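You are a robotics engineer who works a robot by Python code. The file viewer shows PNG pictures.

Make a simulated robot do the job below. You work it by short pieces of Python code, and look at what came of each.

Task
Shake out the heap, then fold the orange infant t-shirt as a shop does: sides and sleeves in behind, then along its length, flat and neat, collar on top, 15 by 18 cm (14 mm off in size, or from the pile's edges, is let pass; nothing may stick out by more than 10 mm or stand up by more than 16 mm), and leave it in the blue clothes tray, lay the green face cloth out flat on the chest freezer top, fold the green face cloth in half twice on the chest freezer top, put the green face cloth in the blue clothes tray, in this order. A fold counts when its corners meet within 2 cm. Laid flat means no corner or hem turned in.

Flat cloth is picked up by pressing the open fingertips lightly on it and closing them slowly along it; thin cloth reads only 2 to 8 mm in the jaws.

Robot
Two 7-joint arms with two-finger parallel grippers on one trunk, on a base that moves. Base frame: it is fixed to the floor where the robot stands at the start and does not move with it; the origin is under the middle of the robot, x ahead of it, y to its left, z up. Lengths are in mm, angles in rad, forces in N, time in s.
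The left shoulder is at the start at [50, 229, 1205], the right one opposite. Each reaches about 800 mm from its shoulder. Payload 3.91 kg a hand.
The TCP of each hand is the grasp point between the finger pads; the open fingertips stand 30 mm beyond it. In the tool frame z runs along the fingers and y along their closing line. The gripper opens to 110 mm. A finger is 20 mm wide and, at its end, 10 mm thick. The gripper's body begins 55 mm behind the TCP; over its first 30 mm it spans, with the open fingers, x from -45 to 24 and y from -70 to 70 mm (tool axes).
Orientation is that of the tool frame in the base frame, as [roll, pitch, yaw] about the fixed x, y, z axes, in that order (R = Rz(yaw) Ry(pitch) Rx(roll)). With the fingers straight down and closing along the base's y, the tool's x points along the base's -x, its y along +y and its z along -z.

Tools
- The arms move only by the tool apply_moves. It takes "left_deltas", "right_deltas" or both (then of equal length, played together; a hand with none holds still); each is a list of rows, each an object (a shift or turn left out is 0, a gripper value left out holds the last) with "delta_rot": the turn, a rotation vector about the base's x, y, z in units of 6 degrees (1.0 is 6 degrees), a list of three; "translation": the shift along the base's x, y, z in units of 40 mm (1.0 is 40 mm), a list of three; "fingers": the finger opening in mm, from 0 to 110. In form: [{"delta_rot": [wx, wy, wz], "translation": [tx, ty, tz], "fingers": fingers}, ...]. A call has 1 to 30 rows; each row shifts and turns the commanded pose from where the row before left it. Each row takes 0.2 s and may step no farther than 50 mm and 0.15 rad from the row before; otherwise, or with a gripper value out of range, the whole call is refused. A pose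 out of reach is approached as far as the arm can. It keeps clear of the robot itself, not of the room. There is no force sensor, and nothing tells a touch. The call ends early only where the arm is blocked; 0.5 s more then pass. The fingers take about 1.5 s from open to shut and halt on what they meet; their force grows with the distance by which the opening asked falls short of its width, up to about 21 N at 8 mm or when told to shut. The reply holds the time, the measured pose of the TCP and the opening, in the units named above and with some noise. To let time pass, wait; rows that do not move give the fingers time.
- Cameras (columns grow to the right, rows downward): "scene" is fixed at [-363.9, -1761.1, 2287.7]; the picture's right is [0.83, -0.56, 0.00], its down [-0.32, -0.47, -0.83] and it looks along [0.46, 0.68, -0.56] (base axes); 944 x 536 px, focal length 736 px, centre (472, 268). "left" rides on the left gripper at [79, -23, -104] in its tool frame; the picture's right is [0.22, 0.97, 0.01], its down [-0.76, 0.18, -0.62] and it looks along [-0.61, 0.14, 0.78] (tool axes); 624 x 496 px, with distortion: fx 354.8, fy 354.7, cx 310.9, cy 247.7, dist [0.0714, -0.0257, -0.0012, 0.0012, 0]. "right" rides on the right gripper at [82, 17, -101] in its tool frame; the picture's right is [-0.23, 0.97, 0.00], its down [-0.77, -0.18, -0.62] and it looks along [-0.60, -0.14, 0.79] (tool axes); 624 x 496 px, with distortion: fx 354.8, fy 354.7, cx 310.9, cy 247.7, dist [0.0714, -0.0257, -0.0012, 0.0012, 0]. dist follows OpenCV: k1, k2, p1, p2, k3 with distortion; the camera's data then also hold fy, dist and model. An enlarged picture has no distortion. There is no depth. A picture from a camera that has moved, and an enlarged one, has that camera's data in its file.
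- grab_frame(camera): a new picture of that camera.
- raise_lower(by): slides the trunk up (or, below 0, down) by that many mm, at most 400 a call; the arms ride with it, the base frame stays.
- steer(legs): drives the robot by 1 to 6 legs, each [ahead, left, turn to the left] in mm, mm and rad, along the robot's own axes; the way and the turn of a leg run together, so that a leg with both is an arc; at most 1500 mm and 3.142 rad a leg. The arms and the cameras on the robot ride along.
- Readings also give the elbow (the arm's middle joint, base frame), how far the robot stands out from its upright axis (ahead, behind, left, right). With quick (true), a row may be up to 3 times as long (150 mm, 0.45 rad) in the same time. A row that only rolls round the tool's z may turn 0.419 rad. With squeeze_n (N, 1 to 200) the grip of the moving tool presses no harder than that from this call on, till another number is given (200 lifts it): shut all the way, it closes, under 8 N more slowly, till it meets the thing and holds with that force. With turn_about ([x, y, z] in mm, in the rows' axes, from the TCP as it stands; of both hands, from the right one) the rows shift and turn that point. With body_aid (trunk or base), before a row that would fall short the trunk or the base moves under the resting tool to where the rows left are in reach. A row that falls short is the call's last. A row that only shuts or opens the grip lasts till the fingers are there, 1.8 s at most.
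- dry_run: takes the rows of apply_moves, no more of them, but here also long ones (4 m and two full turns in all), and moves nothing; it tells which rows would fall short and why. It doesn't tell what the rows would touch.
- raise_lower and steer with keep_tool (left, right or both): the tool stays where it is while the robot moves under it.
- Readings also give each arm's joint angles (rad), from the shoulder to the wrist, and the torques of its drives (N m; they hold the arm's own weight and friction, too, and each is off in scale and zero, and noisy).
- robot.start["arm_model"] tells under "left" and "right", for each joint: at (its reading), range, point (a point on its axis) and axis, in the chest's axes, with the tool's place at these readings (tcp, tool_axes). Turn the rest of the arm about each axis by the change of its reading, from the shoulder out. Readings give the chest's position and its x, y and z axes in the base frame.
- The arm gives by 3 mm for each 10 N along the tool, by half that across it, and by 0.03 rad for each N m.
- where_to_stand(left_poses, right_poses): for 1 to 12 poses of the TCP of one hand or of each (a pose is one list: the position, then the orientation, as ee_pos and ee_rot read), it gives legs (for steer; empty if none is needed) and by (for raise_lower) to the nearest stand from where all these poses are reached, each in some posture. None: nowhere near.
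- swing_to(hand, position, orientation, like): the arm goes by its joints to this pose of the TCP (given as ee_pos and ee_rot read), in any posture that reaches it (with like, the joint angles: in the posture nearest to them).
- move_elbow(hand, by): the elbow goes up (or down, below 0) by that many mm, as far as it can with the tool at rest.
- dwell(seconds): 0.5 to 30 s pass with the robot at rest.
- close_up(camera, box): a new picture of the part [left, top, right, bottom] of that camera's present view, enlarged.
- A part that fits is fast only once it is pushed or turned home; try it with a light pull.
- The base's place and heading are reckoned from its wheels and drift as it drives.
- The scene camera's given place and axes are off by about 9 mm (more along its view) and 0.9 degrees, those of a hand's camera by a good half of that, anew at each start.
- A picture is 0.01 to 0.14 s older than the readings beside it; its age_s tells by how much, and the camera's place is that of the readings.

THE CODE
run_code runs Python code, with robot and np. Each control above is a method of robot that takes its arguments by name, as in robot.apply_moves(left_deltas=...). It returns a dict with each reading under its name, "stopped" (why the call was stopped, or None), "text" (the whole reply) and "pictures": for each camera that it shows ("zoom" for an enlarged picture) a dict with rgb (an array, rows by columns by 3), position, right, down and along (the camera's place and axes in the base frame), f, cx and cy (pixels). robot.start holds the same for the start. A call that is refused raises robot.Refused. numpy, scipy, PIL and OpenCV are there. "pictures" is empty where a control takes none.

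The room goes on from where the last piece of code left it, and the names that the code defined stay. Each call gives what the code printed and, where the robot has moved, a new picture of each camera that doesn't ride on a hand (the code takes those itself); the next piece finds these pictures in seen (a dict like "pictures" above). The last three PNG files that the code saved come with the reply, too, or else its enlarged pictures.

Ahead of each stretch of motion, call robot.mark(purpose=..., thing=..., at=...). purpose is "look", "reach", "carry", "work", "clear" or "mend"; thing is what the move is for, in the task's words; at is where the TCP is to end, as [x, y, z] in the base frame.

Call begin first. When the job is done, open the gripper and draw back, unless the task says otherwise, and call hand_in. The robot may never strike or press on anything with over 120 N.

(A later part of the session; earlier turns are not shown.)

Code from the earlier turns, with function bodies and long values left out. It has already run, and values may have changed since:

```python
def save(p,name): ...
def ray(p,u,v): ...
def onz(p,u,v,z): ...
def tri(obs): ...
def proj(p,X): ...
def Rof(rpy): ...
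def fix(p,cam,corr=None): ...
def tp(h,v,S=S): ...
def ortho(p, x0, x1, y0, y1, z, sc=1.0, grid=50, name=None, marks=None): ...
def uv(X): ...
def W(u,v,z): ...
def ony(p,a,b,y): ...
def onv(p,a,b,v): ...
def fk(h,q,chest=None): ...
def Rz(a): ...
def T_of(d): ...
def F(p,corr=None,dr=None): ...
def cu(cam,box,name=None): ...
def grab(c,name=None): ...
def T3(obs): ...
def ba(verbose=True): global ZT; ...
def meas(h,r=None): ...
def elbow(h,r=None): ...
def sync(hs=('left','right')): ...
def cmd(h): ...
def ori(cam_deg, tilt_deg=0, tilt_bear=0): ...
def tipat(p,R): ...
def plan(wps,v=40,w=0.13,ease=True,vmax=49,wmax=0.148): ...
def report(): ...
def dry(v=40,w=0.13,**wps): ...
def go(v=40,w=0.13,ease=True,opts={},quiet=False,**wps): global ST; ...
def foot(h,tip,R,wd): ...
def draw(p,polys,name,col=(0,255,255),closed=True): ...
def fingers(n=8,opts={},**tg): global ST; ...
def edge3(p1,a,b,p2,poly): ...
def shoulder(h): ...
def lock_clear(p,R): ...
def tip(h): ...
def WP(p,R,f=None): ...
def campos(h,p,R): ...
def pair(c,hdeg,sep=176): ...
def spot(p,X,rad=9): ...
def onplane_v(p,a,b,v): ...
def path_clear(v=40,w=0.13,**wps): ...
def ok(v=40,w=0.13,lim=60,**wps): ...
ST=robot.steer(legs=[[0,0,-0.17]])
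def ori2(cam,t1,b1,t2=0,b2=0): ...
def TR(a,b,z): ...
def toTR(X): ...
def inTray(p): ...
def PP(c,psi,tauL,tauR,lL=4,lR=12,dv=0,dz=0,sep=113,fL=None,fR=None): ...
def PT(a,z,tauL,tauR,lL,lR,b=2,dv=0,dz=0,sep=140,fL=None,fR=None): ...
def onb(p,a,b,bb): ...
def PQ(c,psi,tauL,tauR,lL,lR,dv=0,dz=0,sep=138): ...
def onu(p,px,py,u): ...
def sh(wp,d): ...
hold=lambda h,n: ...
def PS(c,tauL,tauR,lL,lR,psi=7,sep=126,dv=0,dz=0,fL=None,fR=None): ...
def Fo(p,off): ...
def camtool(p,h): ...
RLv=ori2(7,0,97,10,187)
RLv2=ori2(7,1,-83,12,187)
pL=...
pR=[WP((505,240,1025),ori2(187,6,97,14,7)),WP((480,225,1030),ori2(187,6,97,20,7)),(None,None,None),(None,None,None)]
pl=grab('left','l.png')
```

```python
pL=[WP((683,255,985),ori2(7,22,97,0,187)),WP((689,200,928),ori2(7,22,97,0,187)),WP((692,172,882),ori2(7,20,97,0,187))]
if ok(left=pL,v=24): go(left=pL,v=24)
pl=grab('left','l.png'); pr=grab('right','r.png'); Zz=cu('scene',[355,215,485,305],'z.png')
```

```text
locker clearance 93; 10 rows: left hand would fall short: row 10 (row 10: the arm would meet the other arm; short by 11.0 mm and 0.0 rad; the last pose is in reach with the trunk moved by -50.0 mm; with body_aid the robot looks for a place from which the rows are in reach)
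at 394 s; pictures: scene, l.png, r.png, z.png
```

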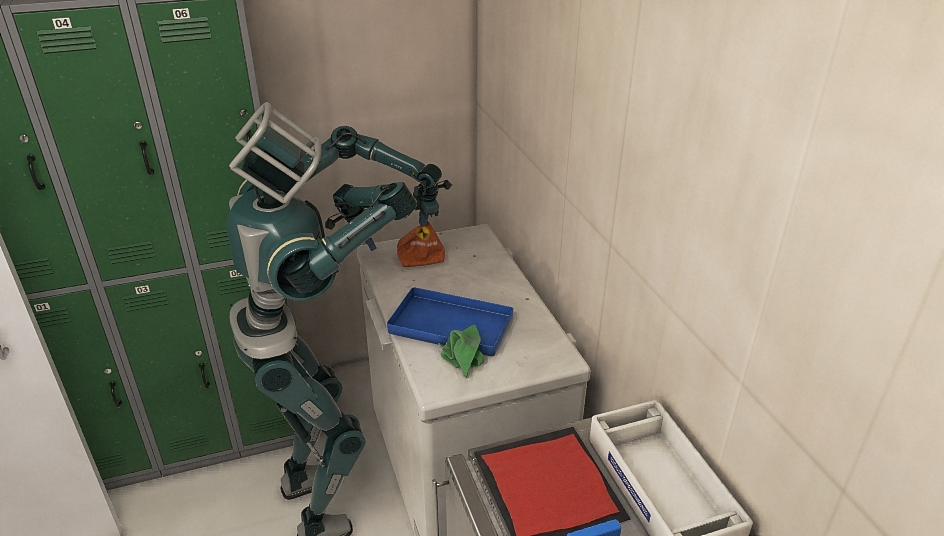

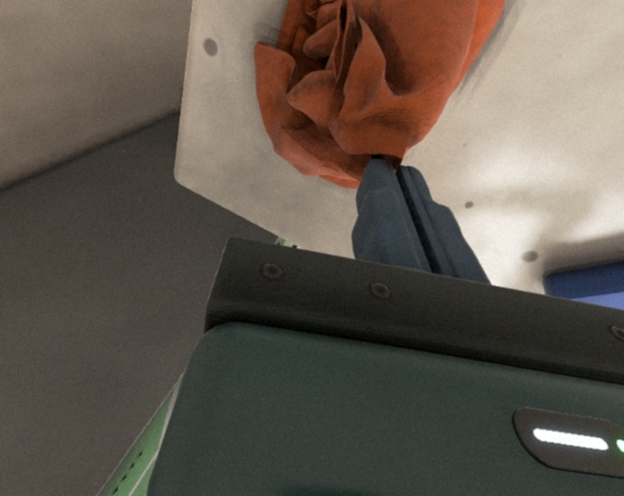

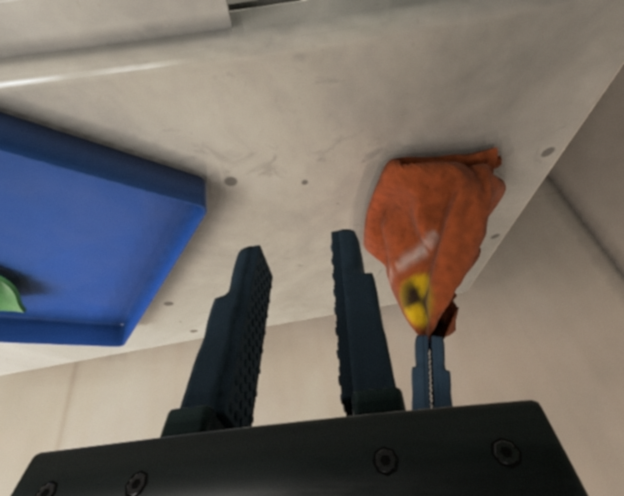

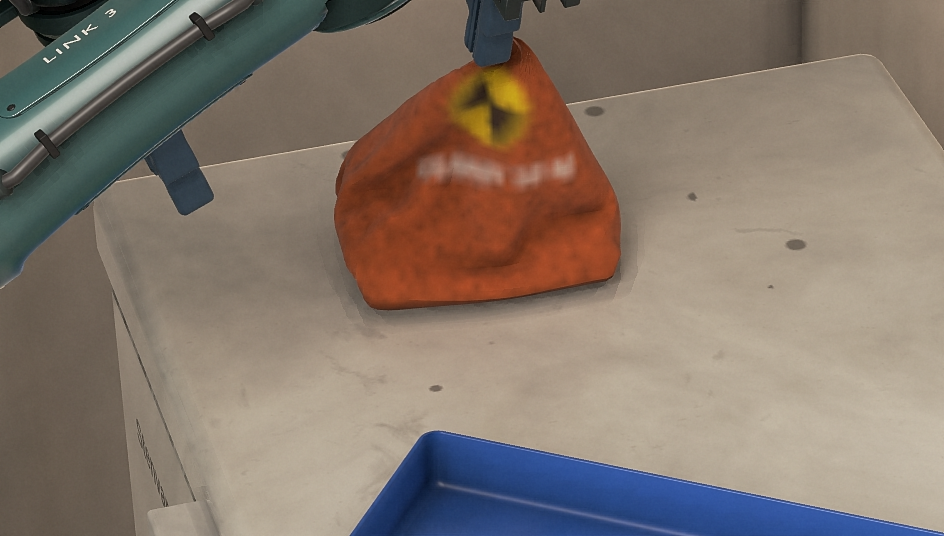

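```python
pL=[WP((683,255,985),ori2(7,16,97,2,187)),WP((689,200,928),ori2(7,14,97,2,187)),WP((692,172,882),ori2(7,10,97,2,187))]
pR=[WP((495,222,995),ori2(187,8,97,18,7)),WP((512,222,965),ori2(187,10,97,18,7)),WP((520,222,950),ori2(187,10,97,18,7))]
if ok(left=pL,right=pR,v=24): go(left=pL,right=pR,v=24)
pl=grab('left','l.png'); pr=grab('right','r.png'); Zz=cu('scene',[355,215,485,305],'z.png')
```

```text
locker clearance 93; 10 rows: every row is in reach
left tcp [693.3 165.5 911.1] err [-0.4 -1.5 -0.4] rot 0.01 w 1.8 elb [ 493.  322. 1201.] q [1.599, -0.089, -2.086, 0.885, -1.292, 1.354, 0.948] tq [16.16, 0.64, 4.46, -2.12, -0.19, 0.1, 0.14]
right tcp [510.9 215.9 978.3] err [-0.6  0.1  0.2] rot 0.006 w 29.9 elb [ 523.  -85. 1287.] q [1.871, 0.042, -1.974, 1.937, -1.808, 1.04, -1.178] tq [11.47, 2.21, 6.38, -1.05, -0.28, -0.19, -0.08]
t 396.7 chest z 1202.3
at 397 s; pictures: scene, l.png, r.png, z.png
```

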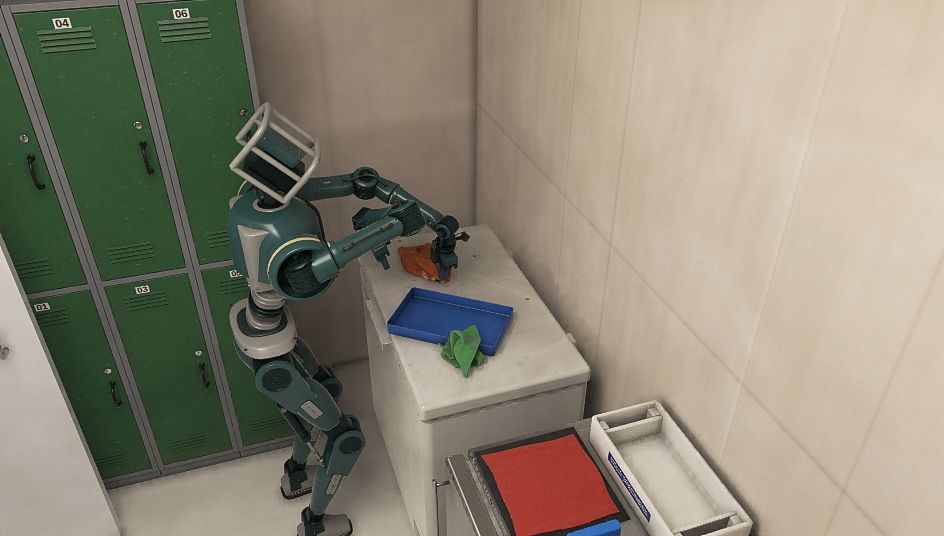

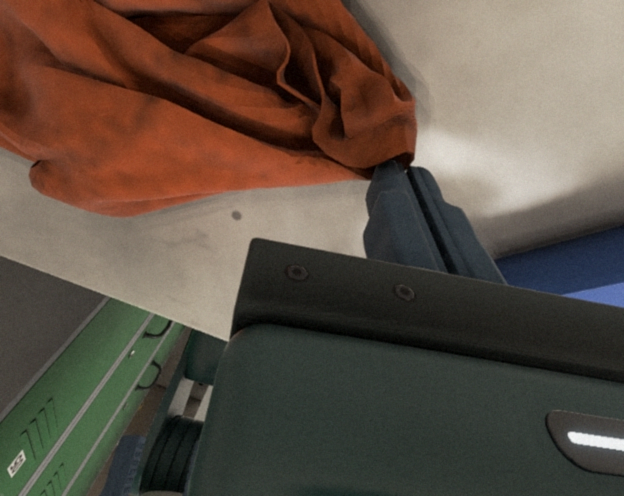

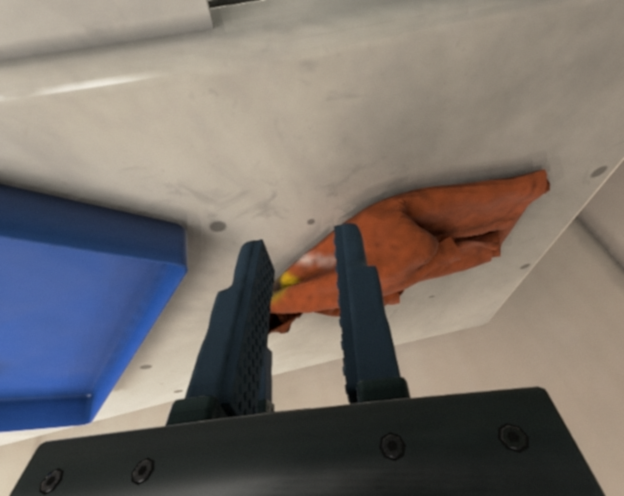

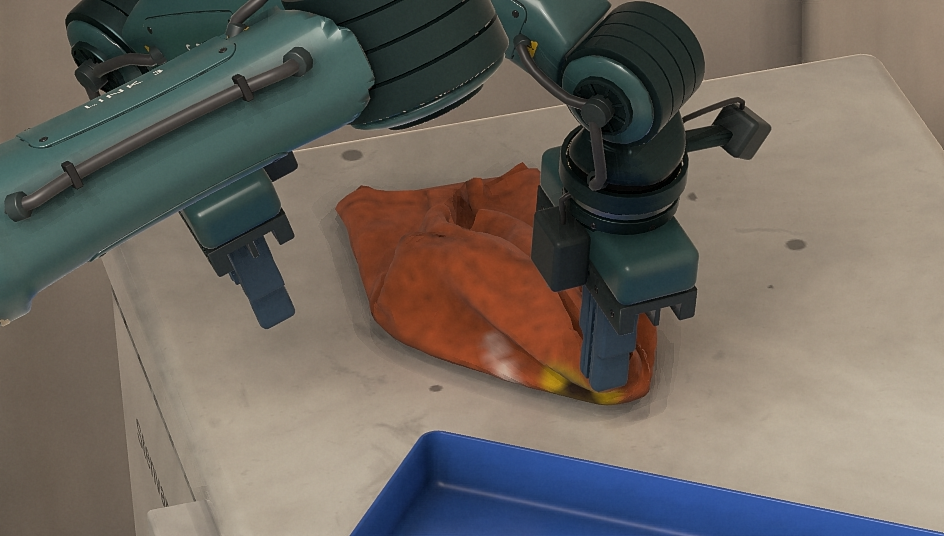

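```python
Rl_=cmd('left')[1]
pL=[WP((692,176,864),Rl_),WP((692,172,863),Rl_,20),WP((693,158,872),Rl_,24),WP((696,175,940),ori2(7,4,97,2,187),40),WP((700,260,1050),ori2(7,0,97,4,187),60)]
if ok(left=pL,v=[14,1.8,14,30,36]): go(left=pL,v=[14,1.8,14,30,36])
pl=grab('left','l.png'); Zz=cu('scene',[375,225,475,295],'z.png')
a3=ortho(F(pl),540,790,130,490,862,2.5,grid=50,name='o1.png')
```

```text
locker clearance 97; 13 rows: every row is in reach
left tcp [ 701.7  259.6 1079. ] err [-0.3 -0.6 -0.9] rot 0.008 w 60.1 elb [ 466.  428. 1290.] q [1.885, 0.264, -1.937, 1.091, -1.127, 1.527, 0.77] tq [15.41, 0.79, 5.18, -2.24, -0.12, 0.01, 0.08]
right tcp [510.9 216.1 978.5] err [-0.5  0.3  0.4] rot 0.007 w 29.9 elb [ 523.  -85. 1287.] q [1.871, 0.042, -1.974, 1.937, -1.81, 1.04, -1.176] tq [11.44, 1.39, 6.34, -1.18, -0.25, -0.19, -0.11]
t 400.1 chest z 1202.8
at 400 s; pictures: scene, l.png, z.png, o1.png
```

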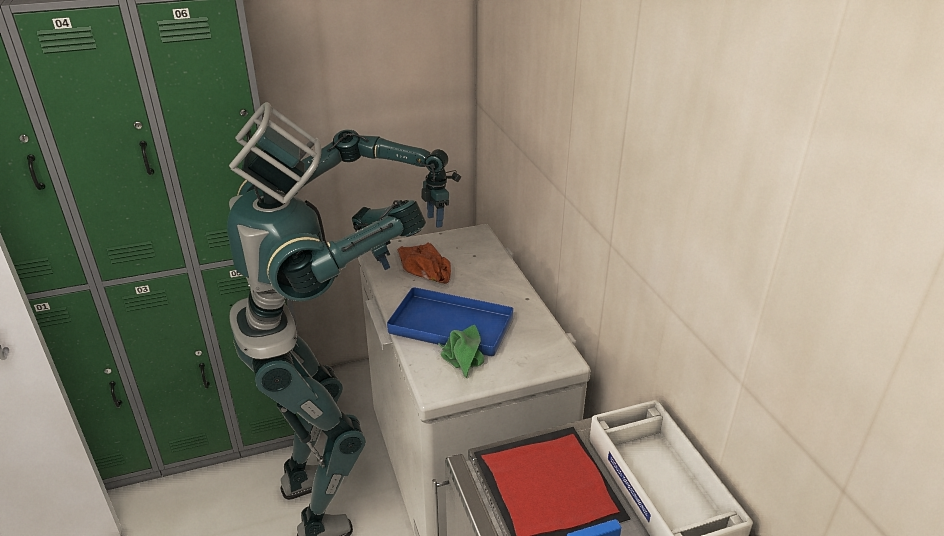

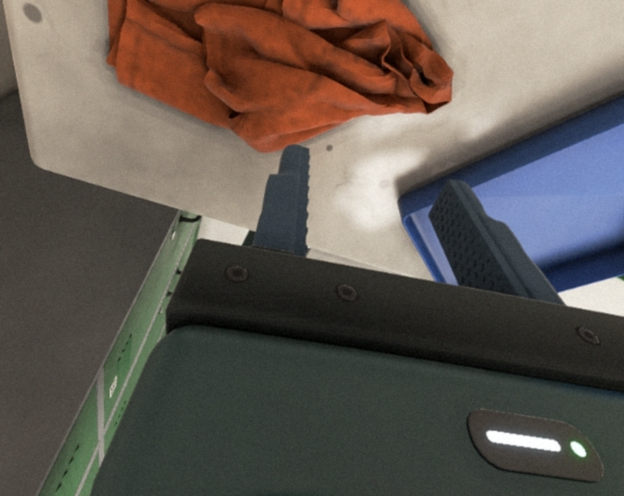

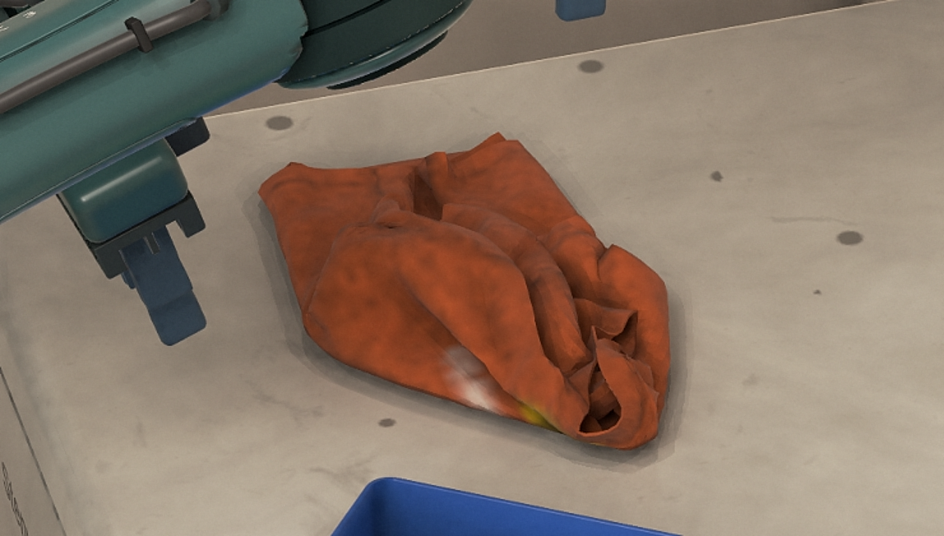

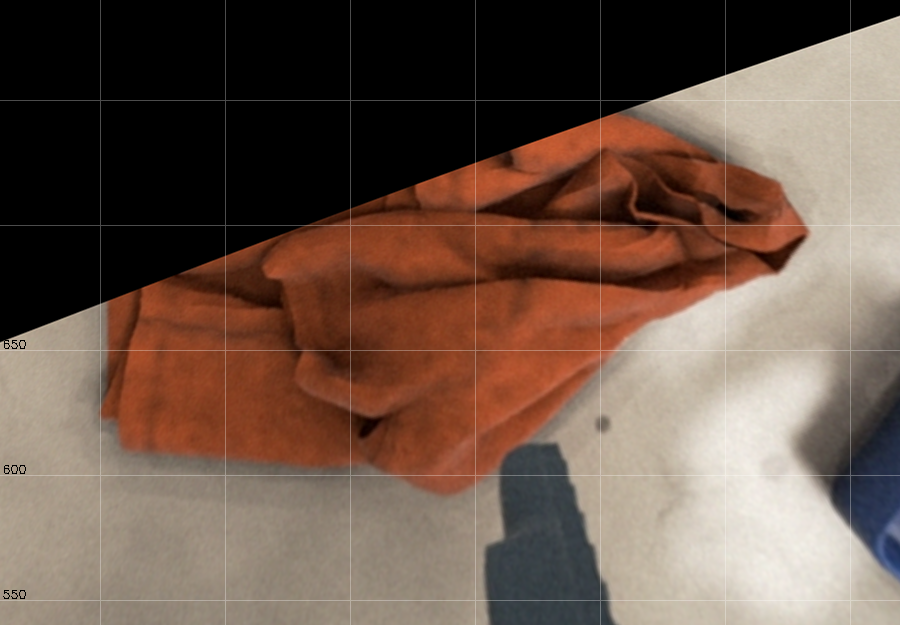

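```python
Lz=cu('left',[170,0,340,160],'lz.png'); Lz2=cu('left',[300,0,470,135],'lz2.png'); Zz=cu('scene',[405,243,461,287],'z.png')
```

```text
at 400 s; pictures: lz.png, lz2.png, z.png
```

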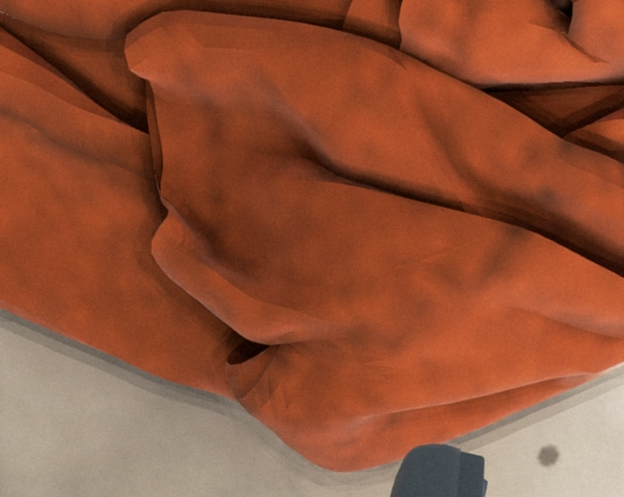

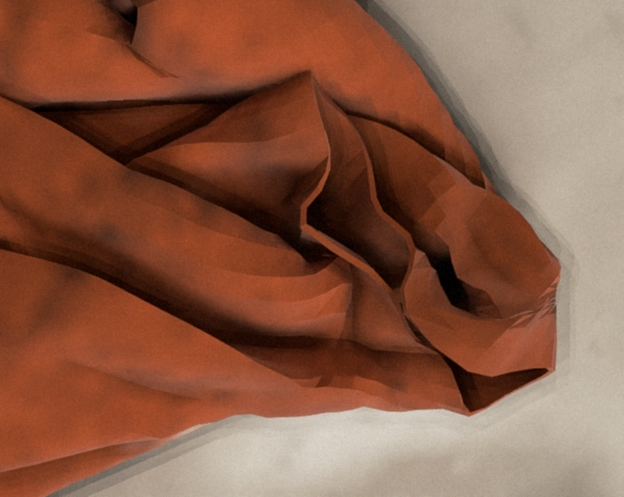

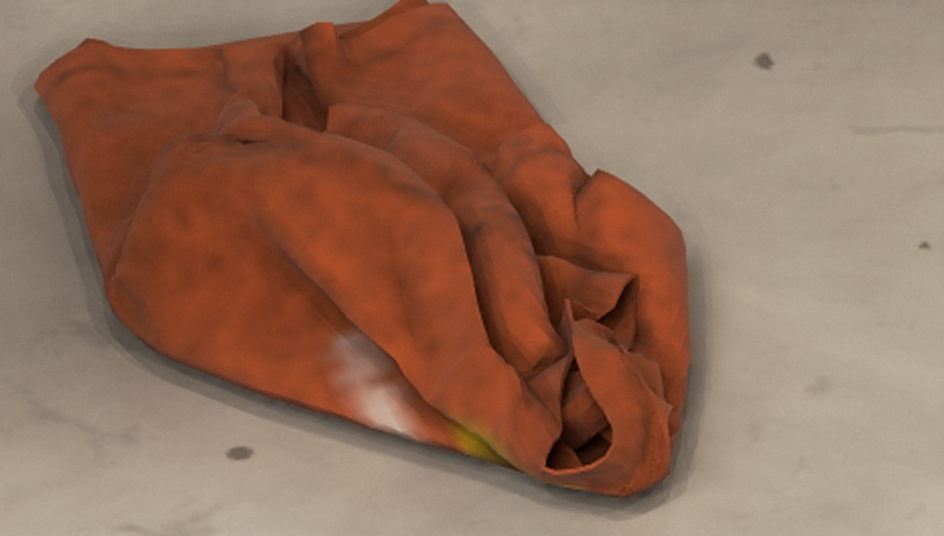

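```python
for nm,l_,s_ in [('up corner a',(130,68),(331,107)),('up corner b',(150,80),(331,107)),('low corner',(153,248),(238,97)),('mid',(165,205),(285,120)),('hem near corner',None,None),('neck back',None,None)]:
    if l_: print(nm,T3([(Lz,*l_),(Zz,*s_)]))
print('back neck',T3([(Lz2,311,71),(Zz,637,277)]),'tab',T3([(Lz2,303,228),(Zz,569,300)]),'front neck',T3([(Lz2,470,414),(Zz,547,468)]))
```

```text
up corner a (array([681.6, 381.4, 868.7]), [0.0, 0.0])
up corner b (array([680.9, 376.1, 871.6]), [0.7, 0.7])
low corner (array([649.7, 366.1, 887.9]), [0.2, 0.2])
mid (array([660.6, 364.9, 879.9]), [3.1, 3.1])
back neck (array([734.6, 250.6, 879. ]), [1.0, 1.0]) tab (array([710.3, 239.7, 883.5]), [1.8, 1.8]) front neck (array([685.1, 180.9, 870. ]), [2.4, 2.4])
at 400 s; pictures: none, as the robot has not moved
```

```python
RRc=ori2(192,13,97,14,7)
pR=[WP((590,300,955),ori2(190,10,97,14,7),34),WP((660,360,912),RRc,36)]
pL=[WP((750,250,1055),ori2(4,0,97,-2,187),50),WP((790,245,1040),ori2(0,0,97,-10,187),44)]
if ok(left=pL,right=pR,v=30): go(left=pL,right=pR,v=30)
pl=grab('left','l.png'); pr=grab('right'); draw(pr,foot('right',(664,360,874),RRc,36),'r.png')
```

```text
locker clearance 98; 8 rows: every row is in reach
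left tcp [ 784.5  243.6 1068.8] err [-0.4 -0.8 -0.7] rot 0.004 w 44.0 elb [ 484.  375. 1268.] q [1.806, 0.087, -1.944, 0.771, -1.265, 1.367, 0.548] tq [17.55, 1.19, 4.13, -2.5, -0.17, -0.15, 0.15]
right tcp [653.4 352.3 940.4] err [-0.3 -0.2  0.1] rot 0.007 w 35.0 elb [ 493.   39. 1186.] q [1.531, -0.374, -1.883, 0.764, -1.51, 1.035, -2.086] tq [14.37, 0.26, 4.7, -1.0, -0.14, -0.54, -0.07]
t 402.3 chest z 1202.8
at 402 s; pictures: scene, l.png, r.png
```

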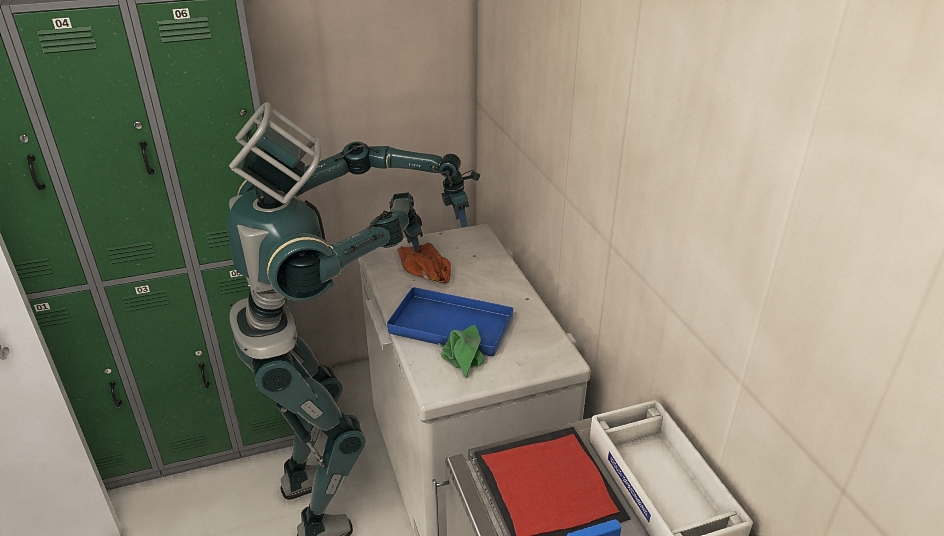

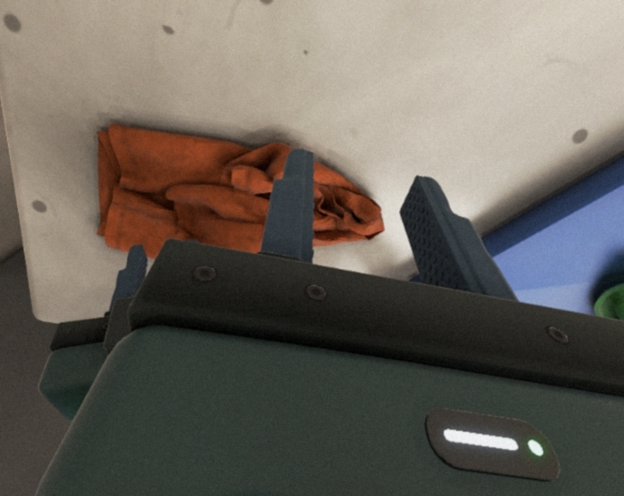

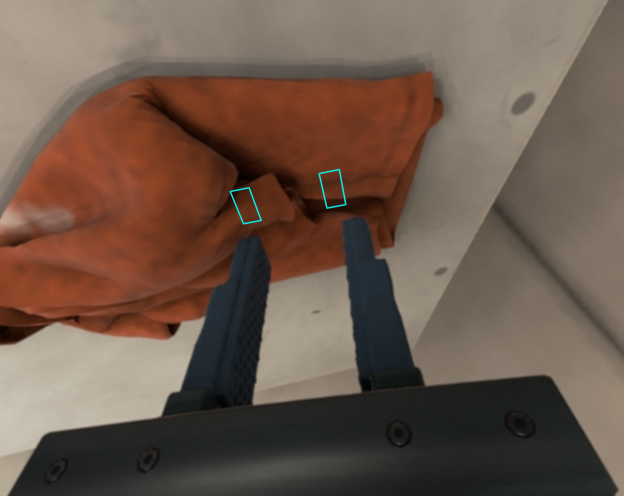

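```python
go(right=[WP((667,358,885),RRc,36),WP((668,358,869),RRc,36)],v=[18,10],quiet=True)
fingers(6,right=0)
if ST['right_gripper_width']>0.8:
    go(right=[WP((660,345,915),RRc),WP((630,310,965),ori2(185,10,97,12,7))],v=20)
pl=grab('left','l.png'); pr=grab('right','r.png'); Zz=cu('scene',[365,215,485,295],'z.png')
```

```text
left tcp [ 784.5  243.7 1069. ] err [-0.3 -0.7 -0.5] rot 0.004 w 44.0 elb [ 484.  375. 1268.] q [1.806, 0.087, -1.944, 0.771, -1.265, 1.367, 0.548] tq [17.09, 0.58, 4.17, -2.61, -0.22, -0.11, 0.11]
right tcp [661.3 350.2 897.4] err [-0.4 -0.3  0.1] rot 0.003 w 2.0 elb [ 485.   47. 1156.] q [1.428, -0.407, -1.916, 0.646, -1.531, 0.974, -2.152] tq [13.92, -1.14, 4.43, -0.95, -0.02, -0.47, -0.11]
t 405.5 chest z 1202.8
left tcp [ 784.5  243.8 1068.9] err [-0.3 -0.6 -0.6] rot 0.005 w 44.0 elb [ 484.  375. 1268.] q [1.806, 0.087, -1.944, 0.771, -1.265, 1.367, 0.548] tq [17.31, 0.46, 4.22, -2.6, -0.2, -0.12, 0.1]
right tcp [624.8 303.8 993.8] err [ 0.3 -0.3 -0.1] rot 0.004 w 2.0 elb [ 518.  -19. 1238.] q [1.703, -0.171, -1.847, 1.168, -1.489, 1.129, -1.789] tq [13.85, 0.91, 6.54, -1.19, -0.02, -0.26, -0.05]
t 407.4 chest z 1202.8
at 408 s; pictures: scene, l.png, r.png, z.png
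```

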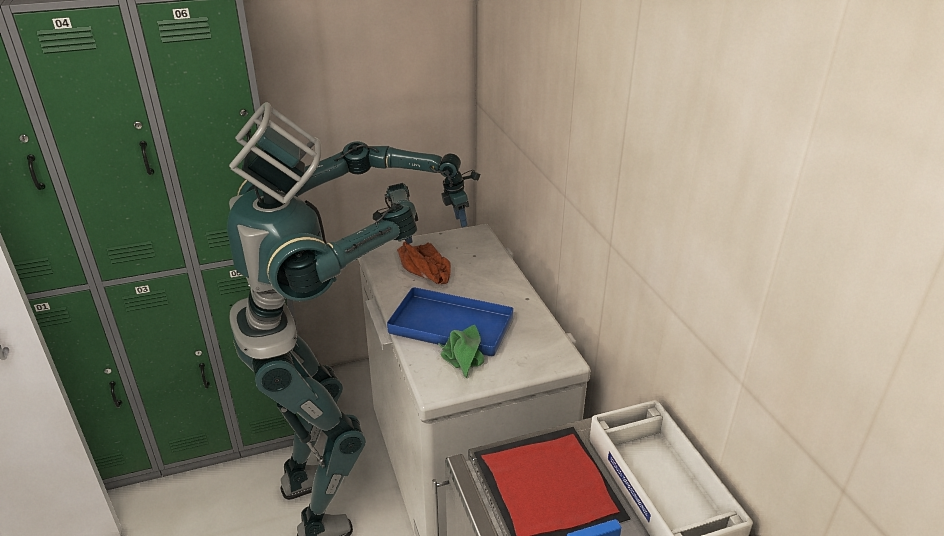

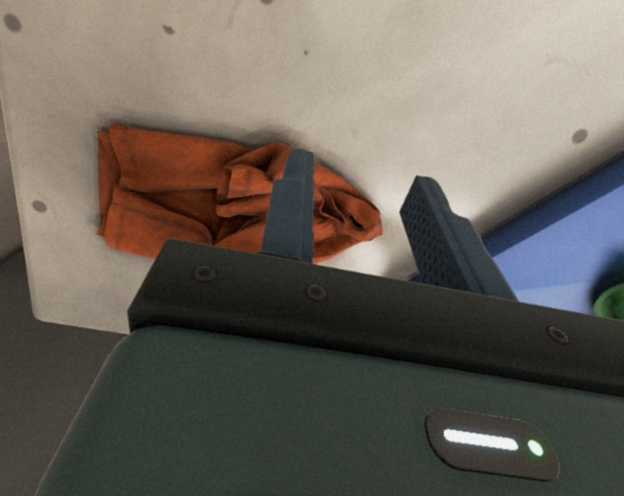

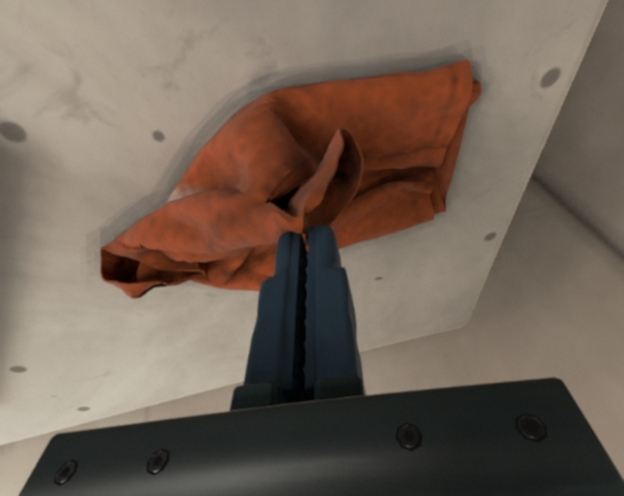

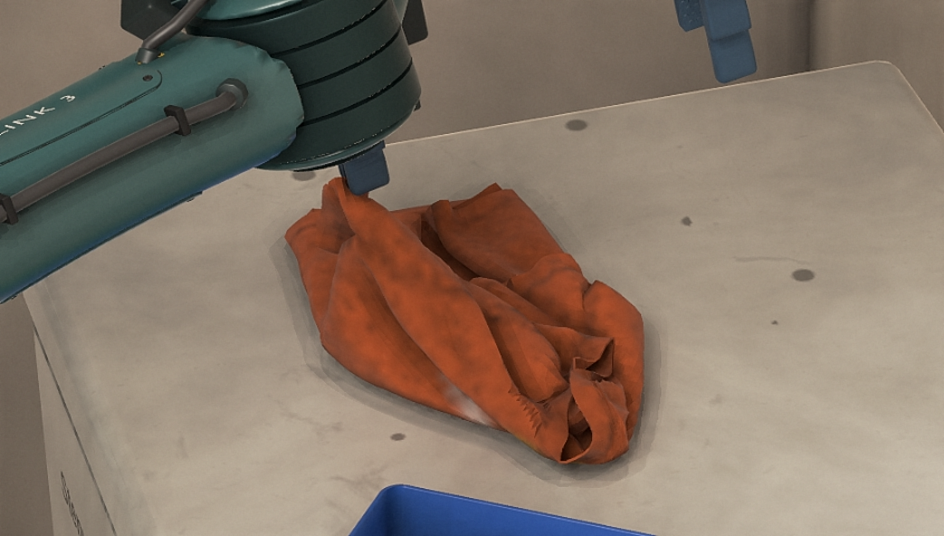

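```python
pR=[WP((570,268,955),ori2(188,6,97,6,7)),WP((512,240,895),ori2(192,4,97,6,7))]
pL=[WP((770,250,1040),ori2(2,0,97,-2,187)),WP((735,262,1030),ori2(4,0,97,4,187))]
if ok(right=pR,left=pL,v=22): go(right=pR,left=pL,v=22)
pl=grab('left','l.png'); pr=grab('right'); Zz=cu('scene',[375,225,475,295],'z.png')
a3=ortho(F(pl),480,800,130,490,862,2.5,grid=50,name='o1.png')
```

```text
locker clearance 104; 9 rows: every row is in reach
left tcp [ 737.   261.4 1059.5] err [-0.1 -0.8 -0.4] rot 0.007 w 44.0 elb [ 481.  397. 1264.] q [1.792, 0.159, -1.916, 0.834, -1.164, 1.55, 0.592] tq [16.86, 0.15, 4.56, -2.53, -0.03, 0.1, 0.08]
right tcp [508.8 237.1 924.2] err [-0.3 -0.4 -0.6] rot 0.004 w 2.0 elb [ 528.  -53. 1231.] q [1.686, -0.061, -1.965, 1.662, -1.606, 1.107, -1.525] tq [11.87, 0.74, 6.73, -0.92, 0.06, -0.14, -0.15]
t 409.8 chest z 1202.8
at 410 s; pictures: scene, l.png, z.png, o1.png
```

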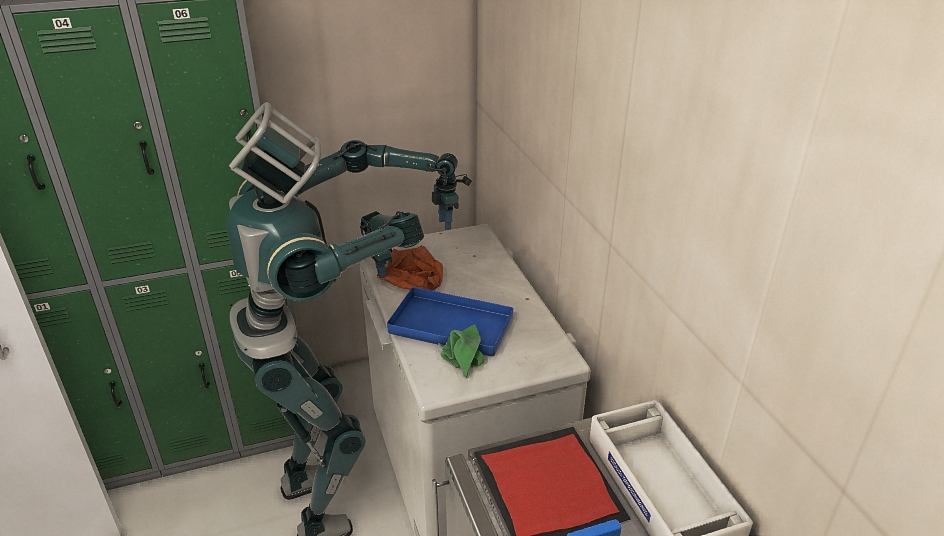

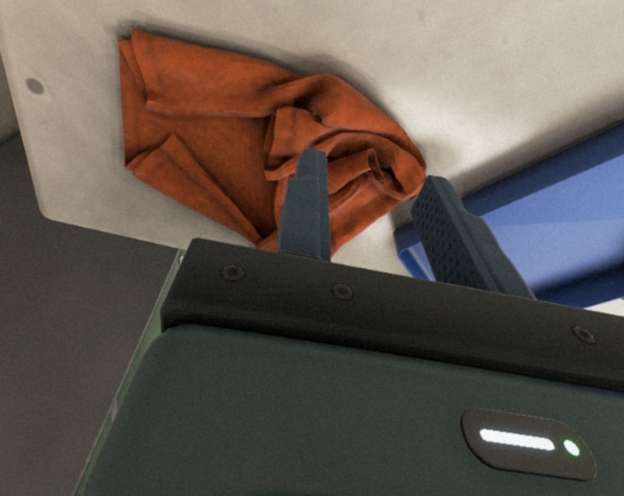

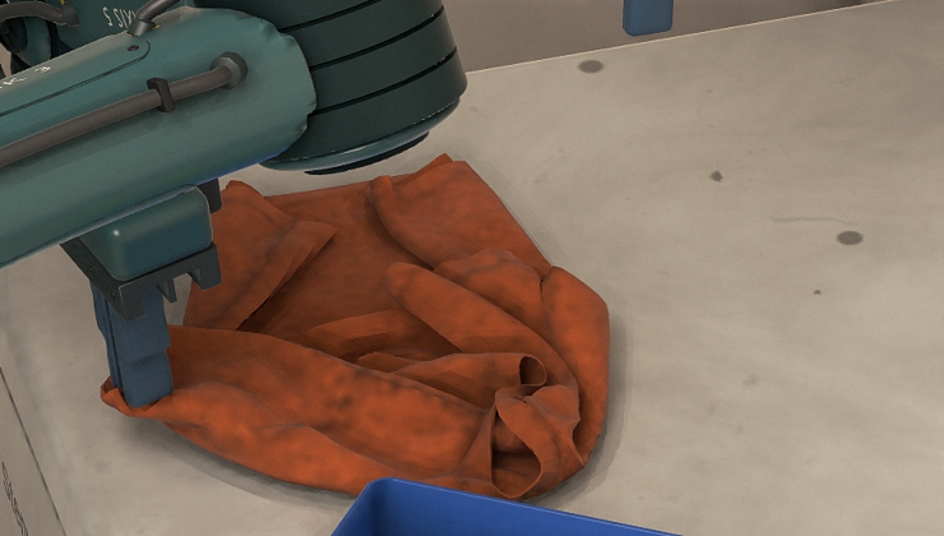

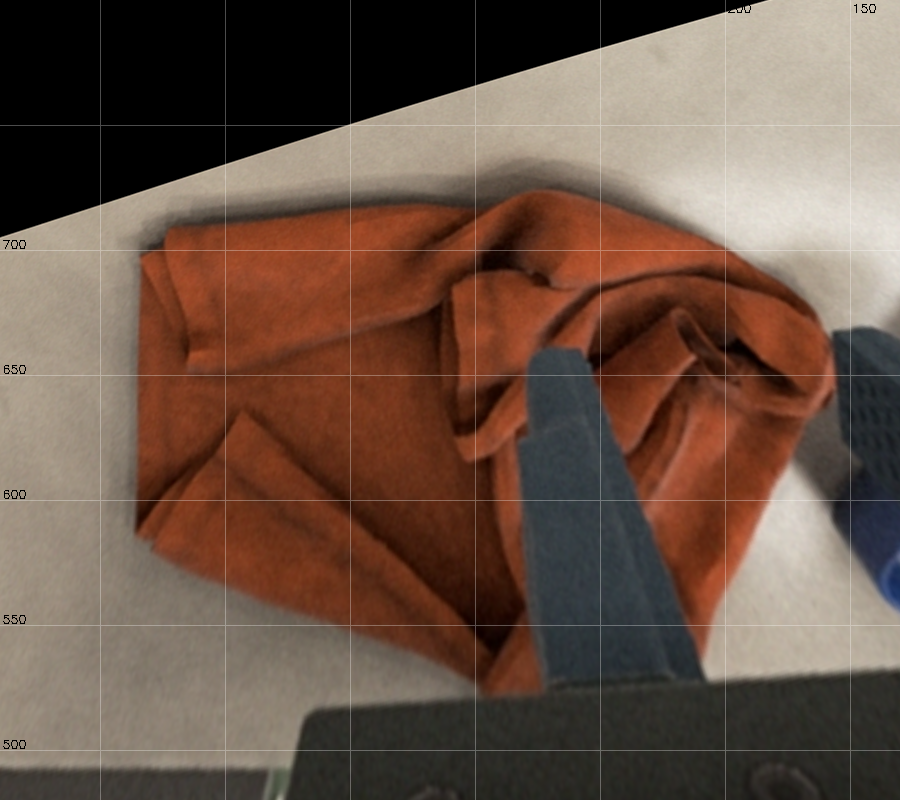

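```python
Lz=cu('left',[235,80,365,200],'lz.png'); Zz=cu('scene',[408,245,452,275],'z.png')
```

```text
at 410 s; pictures: lz.png, z.png
```

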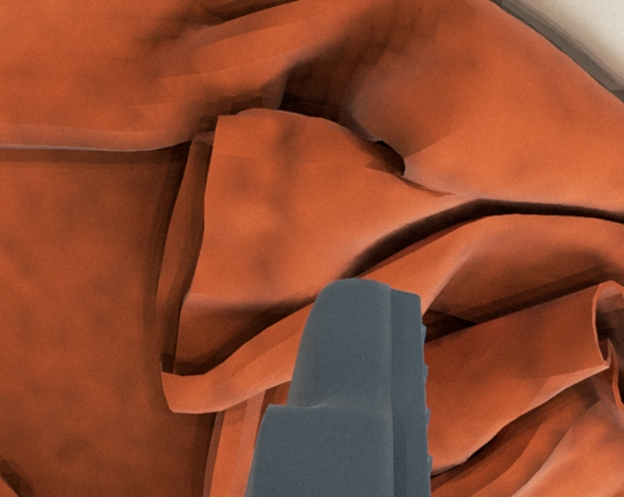

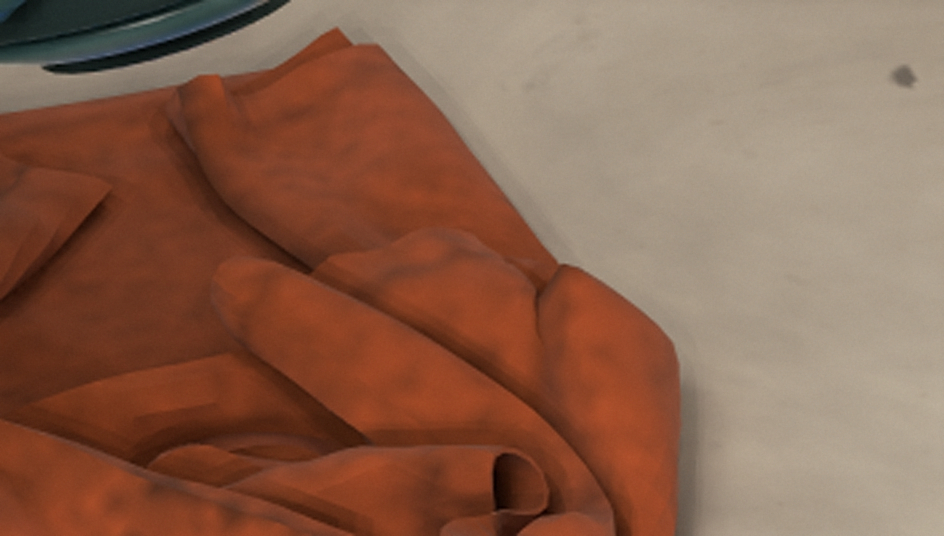

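```python
c1=T3([(Lz,164,378),(Zz,228,260)]); c2=T3([(Lz,217,116),(Zz,425,230)]); c3=T3([(Lz,184,300),(Zz,330,256)]); print(c1,c2,c3)
for px in [(260,345),(320,312),(440,240)]: print(onz(F(Lz),*px,c1[0][2]).round())
```

```text
(array([638.8, 307.6, 889.1]), [1.3, 1.3]) (array([688.7, 311.5, 882.3]), [5.8, 5.8]) (array([659.3, 306.3, 888. ]), [1.0, 1.0])
[654. 290. 889.]
[665. 280. 889.]
[687. 262. 889.]
at 410 s; pictures: none, as the robot has not moved
```

```python
RLc=ori(-45,4,180)
pL=[WP((685,285,960),ori(-28,4,185),36),WP((649,297,912),RLc,32)]
if ok(left=pL,v=30): go(left=pL,v=30)
pl=grab('left'); draw(pl,foot('left',(648,297,880),RLc,32),'l.png')
```

```text
locker clearance 80; 8 rows: every row is in reach
left tcp [650.5 296.4 940.3] err [-0.6 -0.6 -1.6] rot 0.007 w 32.1 elb [ 453.  487. 1228.] q [1.686, 0.466, -1.99, 1.421, -1.356, 1.276, 0.002] tq [14.88, -0.6, 6.3, -1.58, 0.07, 0.1, 0.17]
right tcp [509.3 237.1 924.6] err [ 0.1 -0.4 -0.2] rot 0.003 w 2.0 elb [ 528.  -53. 1231.] q [1.686, -0.061, -1.965, 1.66, -1.606, 1.107, -1.525] tq [12.04, 0.56, 6.59, -0.67, -0.02, -0.17, -0.12]
t 412.0 chest z 1203.1
at 412 s; pictures: scene, l.png
```

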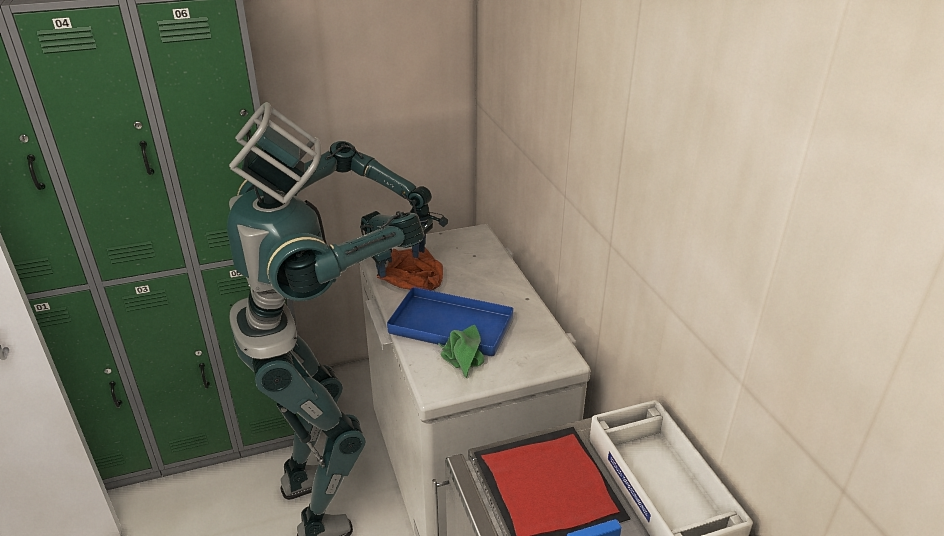

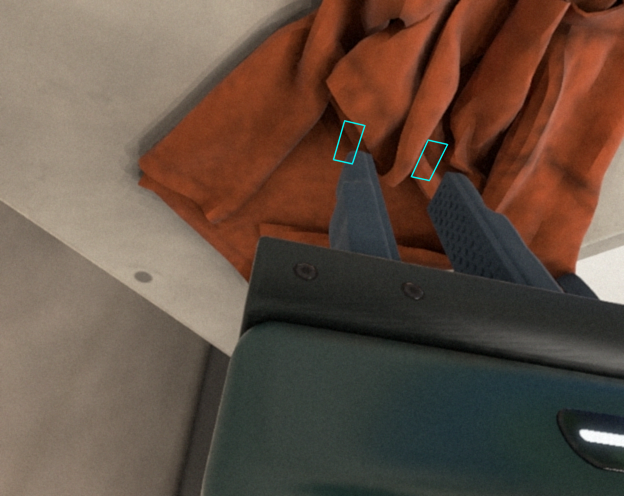

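```python
go(left=[WP((647,294,885),RLc,32),WP((647,294,870),RLc,32)],v=[18,10],quiet=True)
fingers(6,left=0)
pL=[WP((660,290,925),RLc),WP((730,275,985),ori2(-50,0,90,6,0)),WP((800,262,1005),ori2(-60,0,90,18,0))]
pR=[WP((510,240,905),ori2(192,4,97,6,7)),WP((505,245,950),ori2(192,4,97,4,7)),WP((498,255,1000),ori2(192,6,97,0,7))]
if ST['left_gripper_width']>0.8 and ok(left=pL,right=pR,v=24): go(left=pL,right=pR,v=24)
pl=grab('left','l.png'); pr=grab('right','r.png'); Zz=cu('scene',[345,190,505,310],'z.png')
```

```text
left tcp [648.6 293.  899.4] err [-0.5 -1.  -0.5] rot 0.004 w 6.2 elb [ 458.  480. 1206.] q [1.609, 0.442, -2.011, 1.386, -1.4, 1.211, 0.009] tq [15.1, -0.21, 5.61, -1.16, -0.07, 0.05, 0.11]
right tcp [509.1 237.2 924.6] err [-0.  -0.3 -0.2] rot 0.003 w 2.0 elb [ 528.  -53. 1231.] q [1.686, -0.061, -1.965, 1.66, -1.606, 1.105, -1.525] tq [12.03, 0.94, 6.58, -0.61, 0.0, -0.17, -0.12]
t 420.5 chest z 1203.1
locker clearance 81; 10 rows: every row is in reach
left tcp [ 790.   260.2 1032.7] err [-0.8 -1.8 -0.8] rot 0.004 w 4.0 elb [ 478.  418. 1251.] q [1.749, 0.23, -1.902, 1.002, -1.466, 1.175, -0.368] tq [18.01, 0.55, 5.3, -2.29, -0.47, -0.58, 0.18]
right tcp [ 498.4  251.9 1030.5] err [-0.   0.   0.7] rot 0.006 w 2.0 elb [ 522.  -61. 1276.] q [1.82, -0.028, -1.758, 1.637, -1.335, 1.265, -1.635] tq [11.32, 1.01, 6.92, -0.92, 0.26, -0.37, -0.1]
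t 423.1 chest z 1202.9
at 424 s; pictures: scene, l.png, r.png, z.png
```

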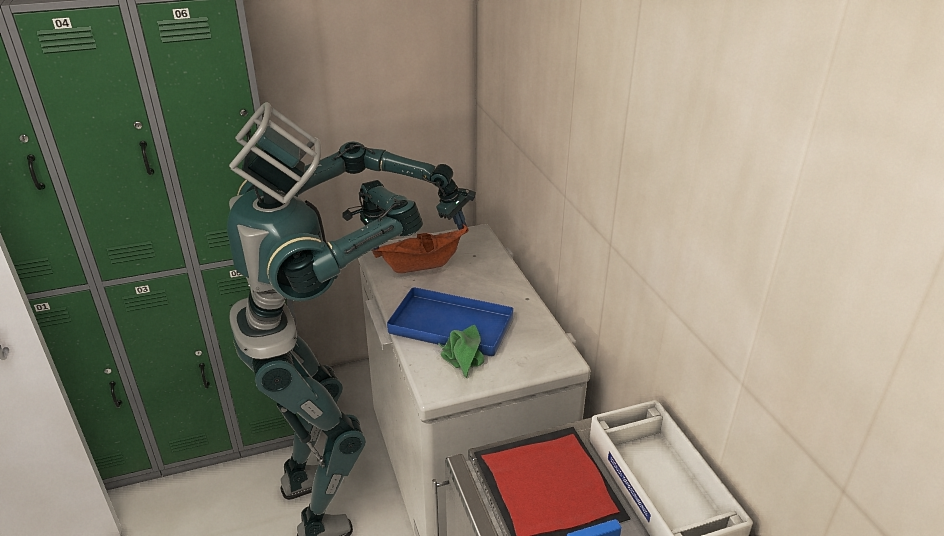

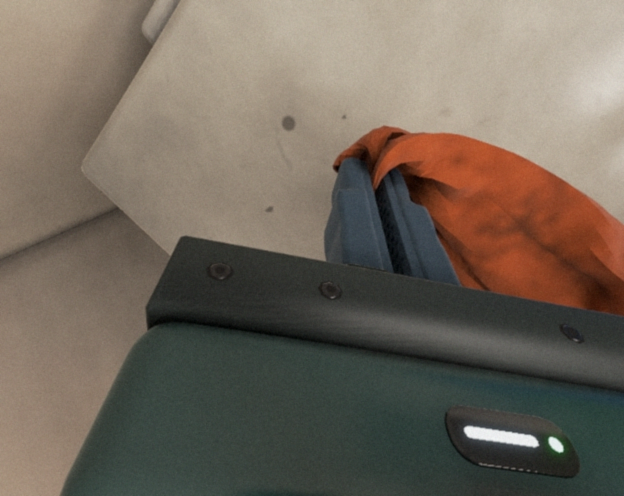

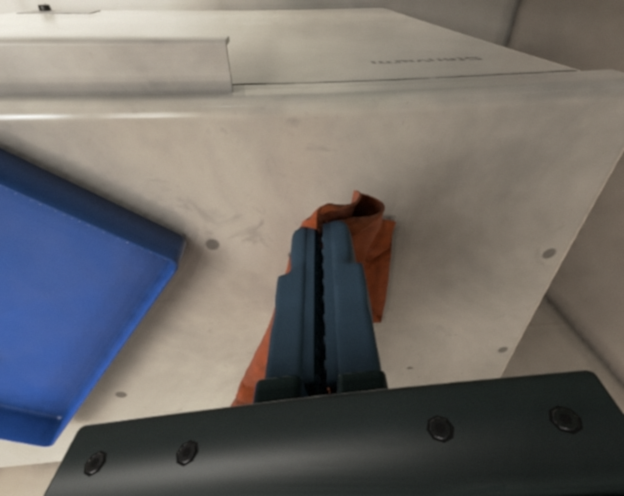

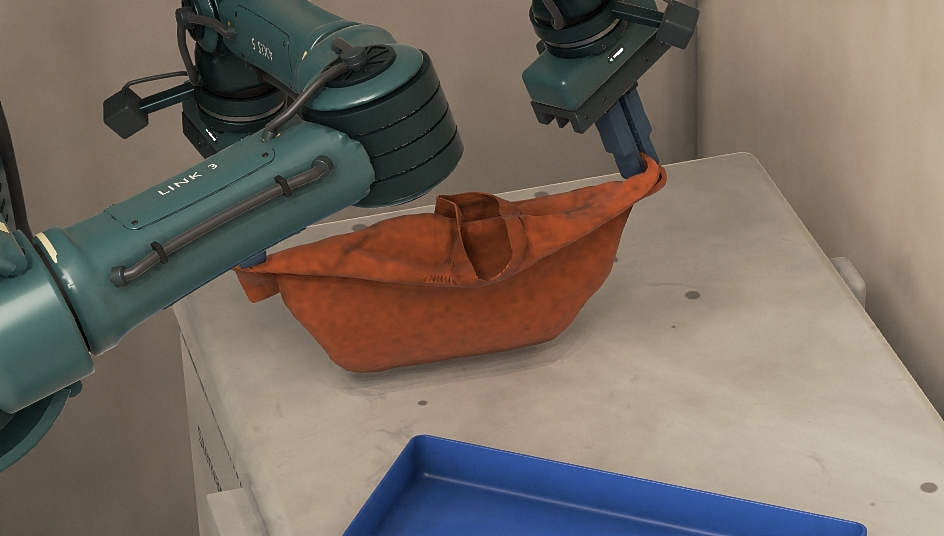

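```python
print('hem',onz(F(pr),393,222,853).round(),onz(F(pr),380,322,853).round())
pL=[WP((815,290,1075),ori2(-64,0,90,22,0)),WP((830,335,1150),ori2(-68,4,90,28,0)),WP((836,430,1162),ori2(-70,8,90,30,0))]
pR=[WP((503,283,1072),ori2(190,8,97,0,7)),WP((508,328,1148),ori2(188,14,97,0,7)),WP((512,420,1160),ori2(186,32,97,0,7))]
if ok(left=pL,right=pR,v=30): go(left=pL,right=pR,v=30)
pl=grab('left','l.png'); pr=grab('right','r.png'); Zz=cu('scene',[335,160,505,290],'z.png')
```

```text
hem [588. 338. 853.] [728. 340. 853.]
locker clearance 84; 10 rows: every row is in reach
left tcp [ 820.1  426.  1188.1] err [-0.9 -0.   0.4] rot 0.008 w 4.2 elb [ 437.  479. 1310.] q [1.974, 0.447, -1.897, 0.911, -1.508, 1.225, -0.86] tq [16.19, -2.13, 5.1, -2.75, -0.52, -0.98, 0.1]
right tcp [ 514.5  404.4 1186.4] err [0.5 0.2 1. ] rot 0.005 w 1.8 elb [ 493.   11. 1294.] q [1.88, -0.276, -1.443, 1.114, -1.229, 1.189, -1.733] tq [11.6, 2.04, 6.86, -0.38, 0.65, -0.72, -0.04]
t 426.5 chest z 1202.6
at 427 s; pictures: scene, l.png, r.png, z.png
```

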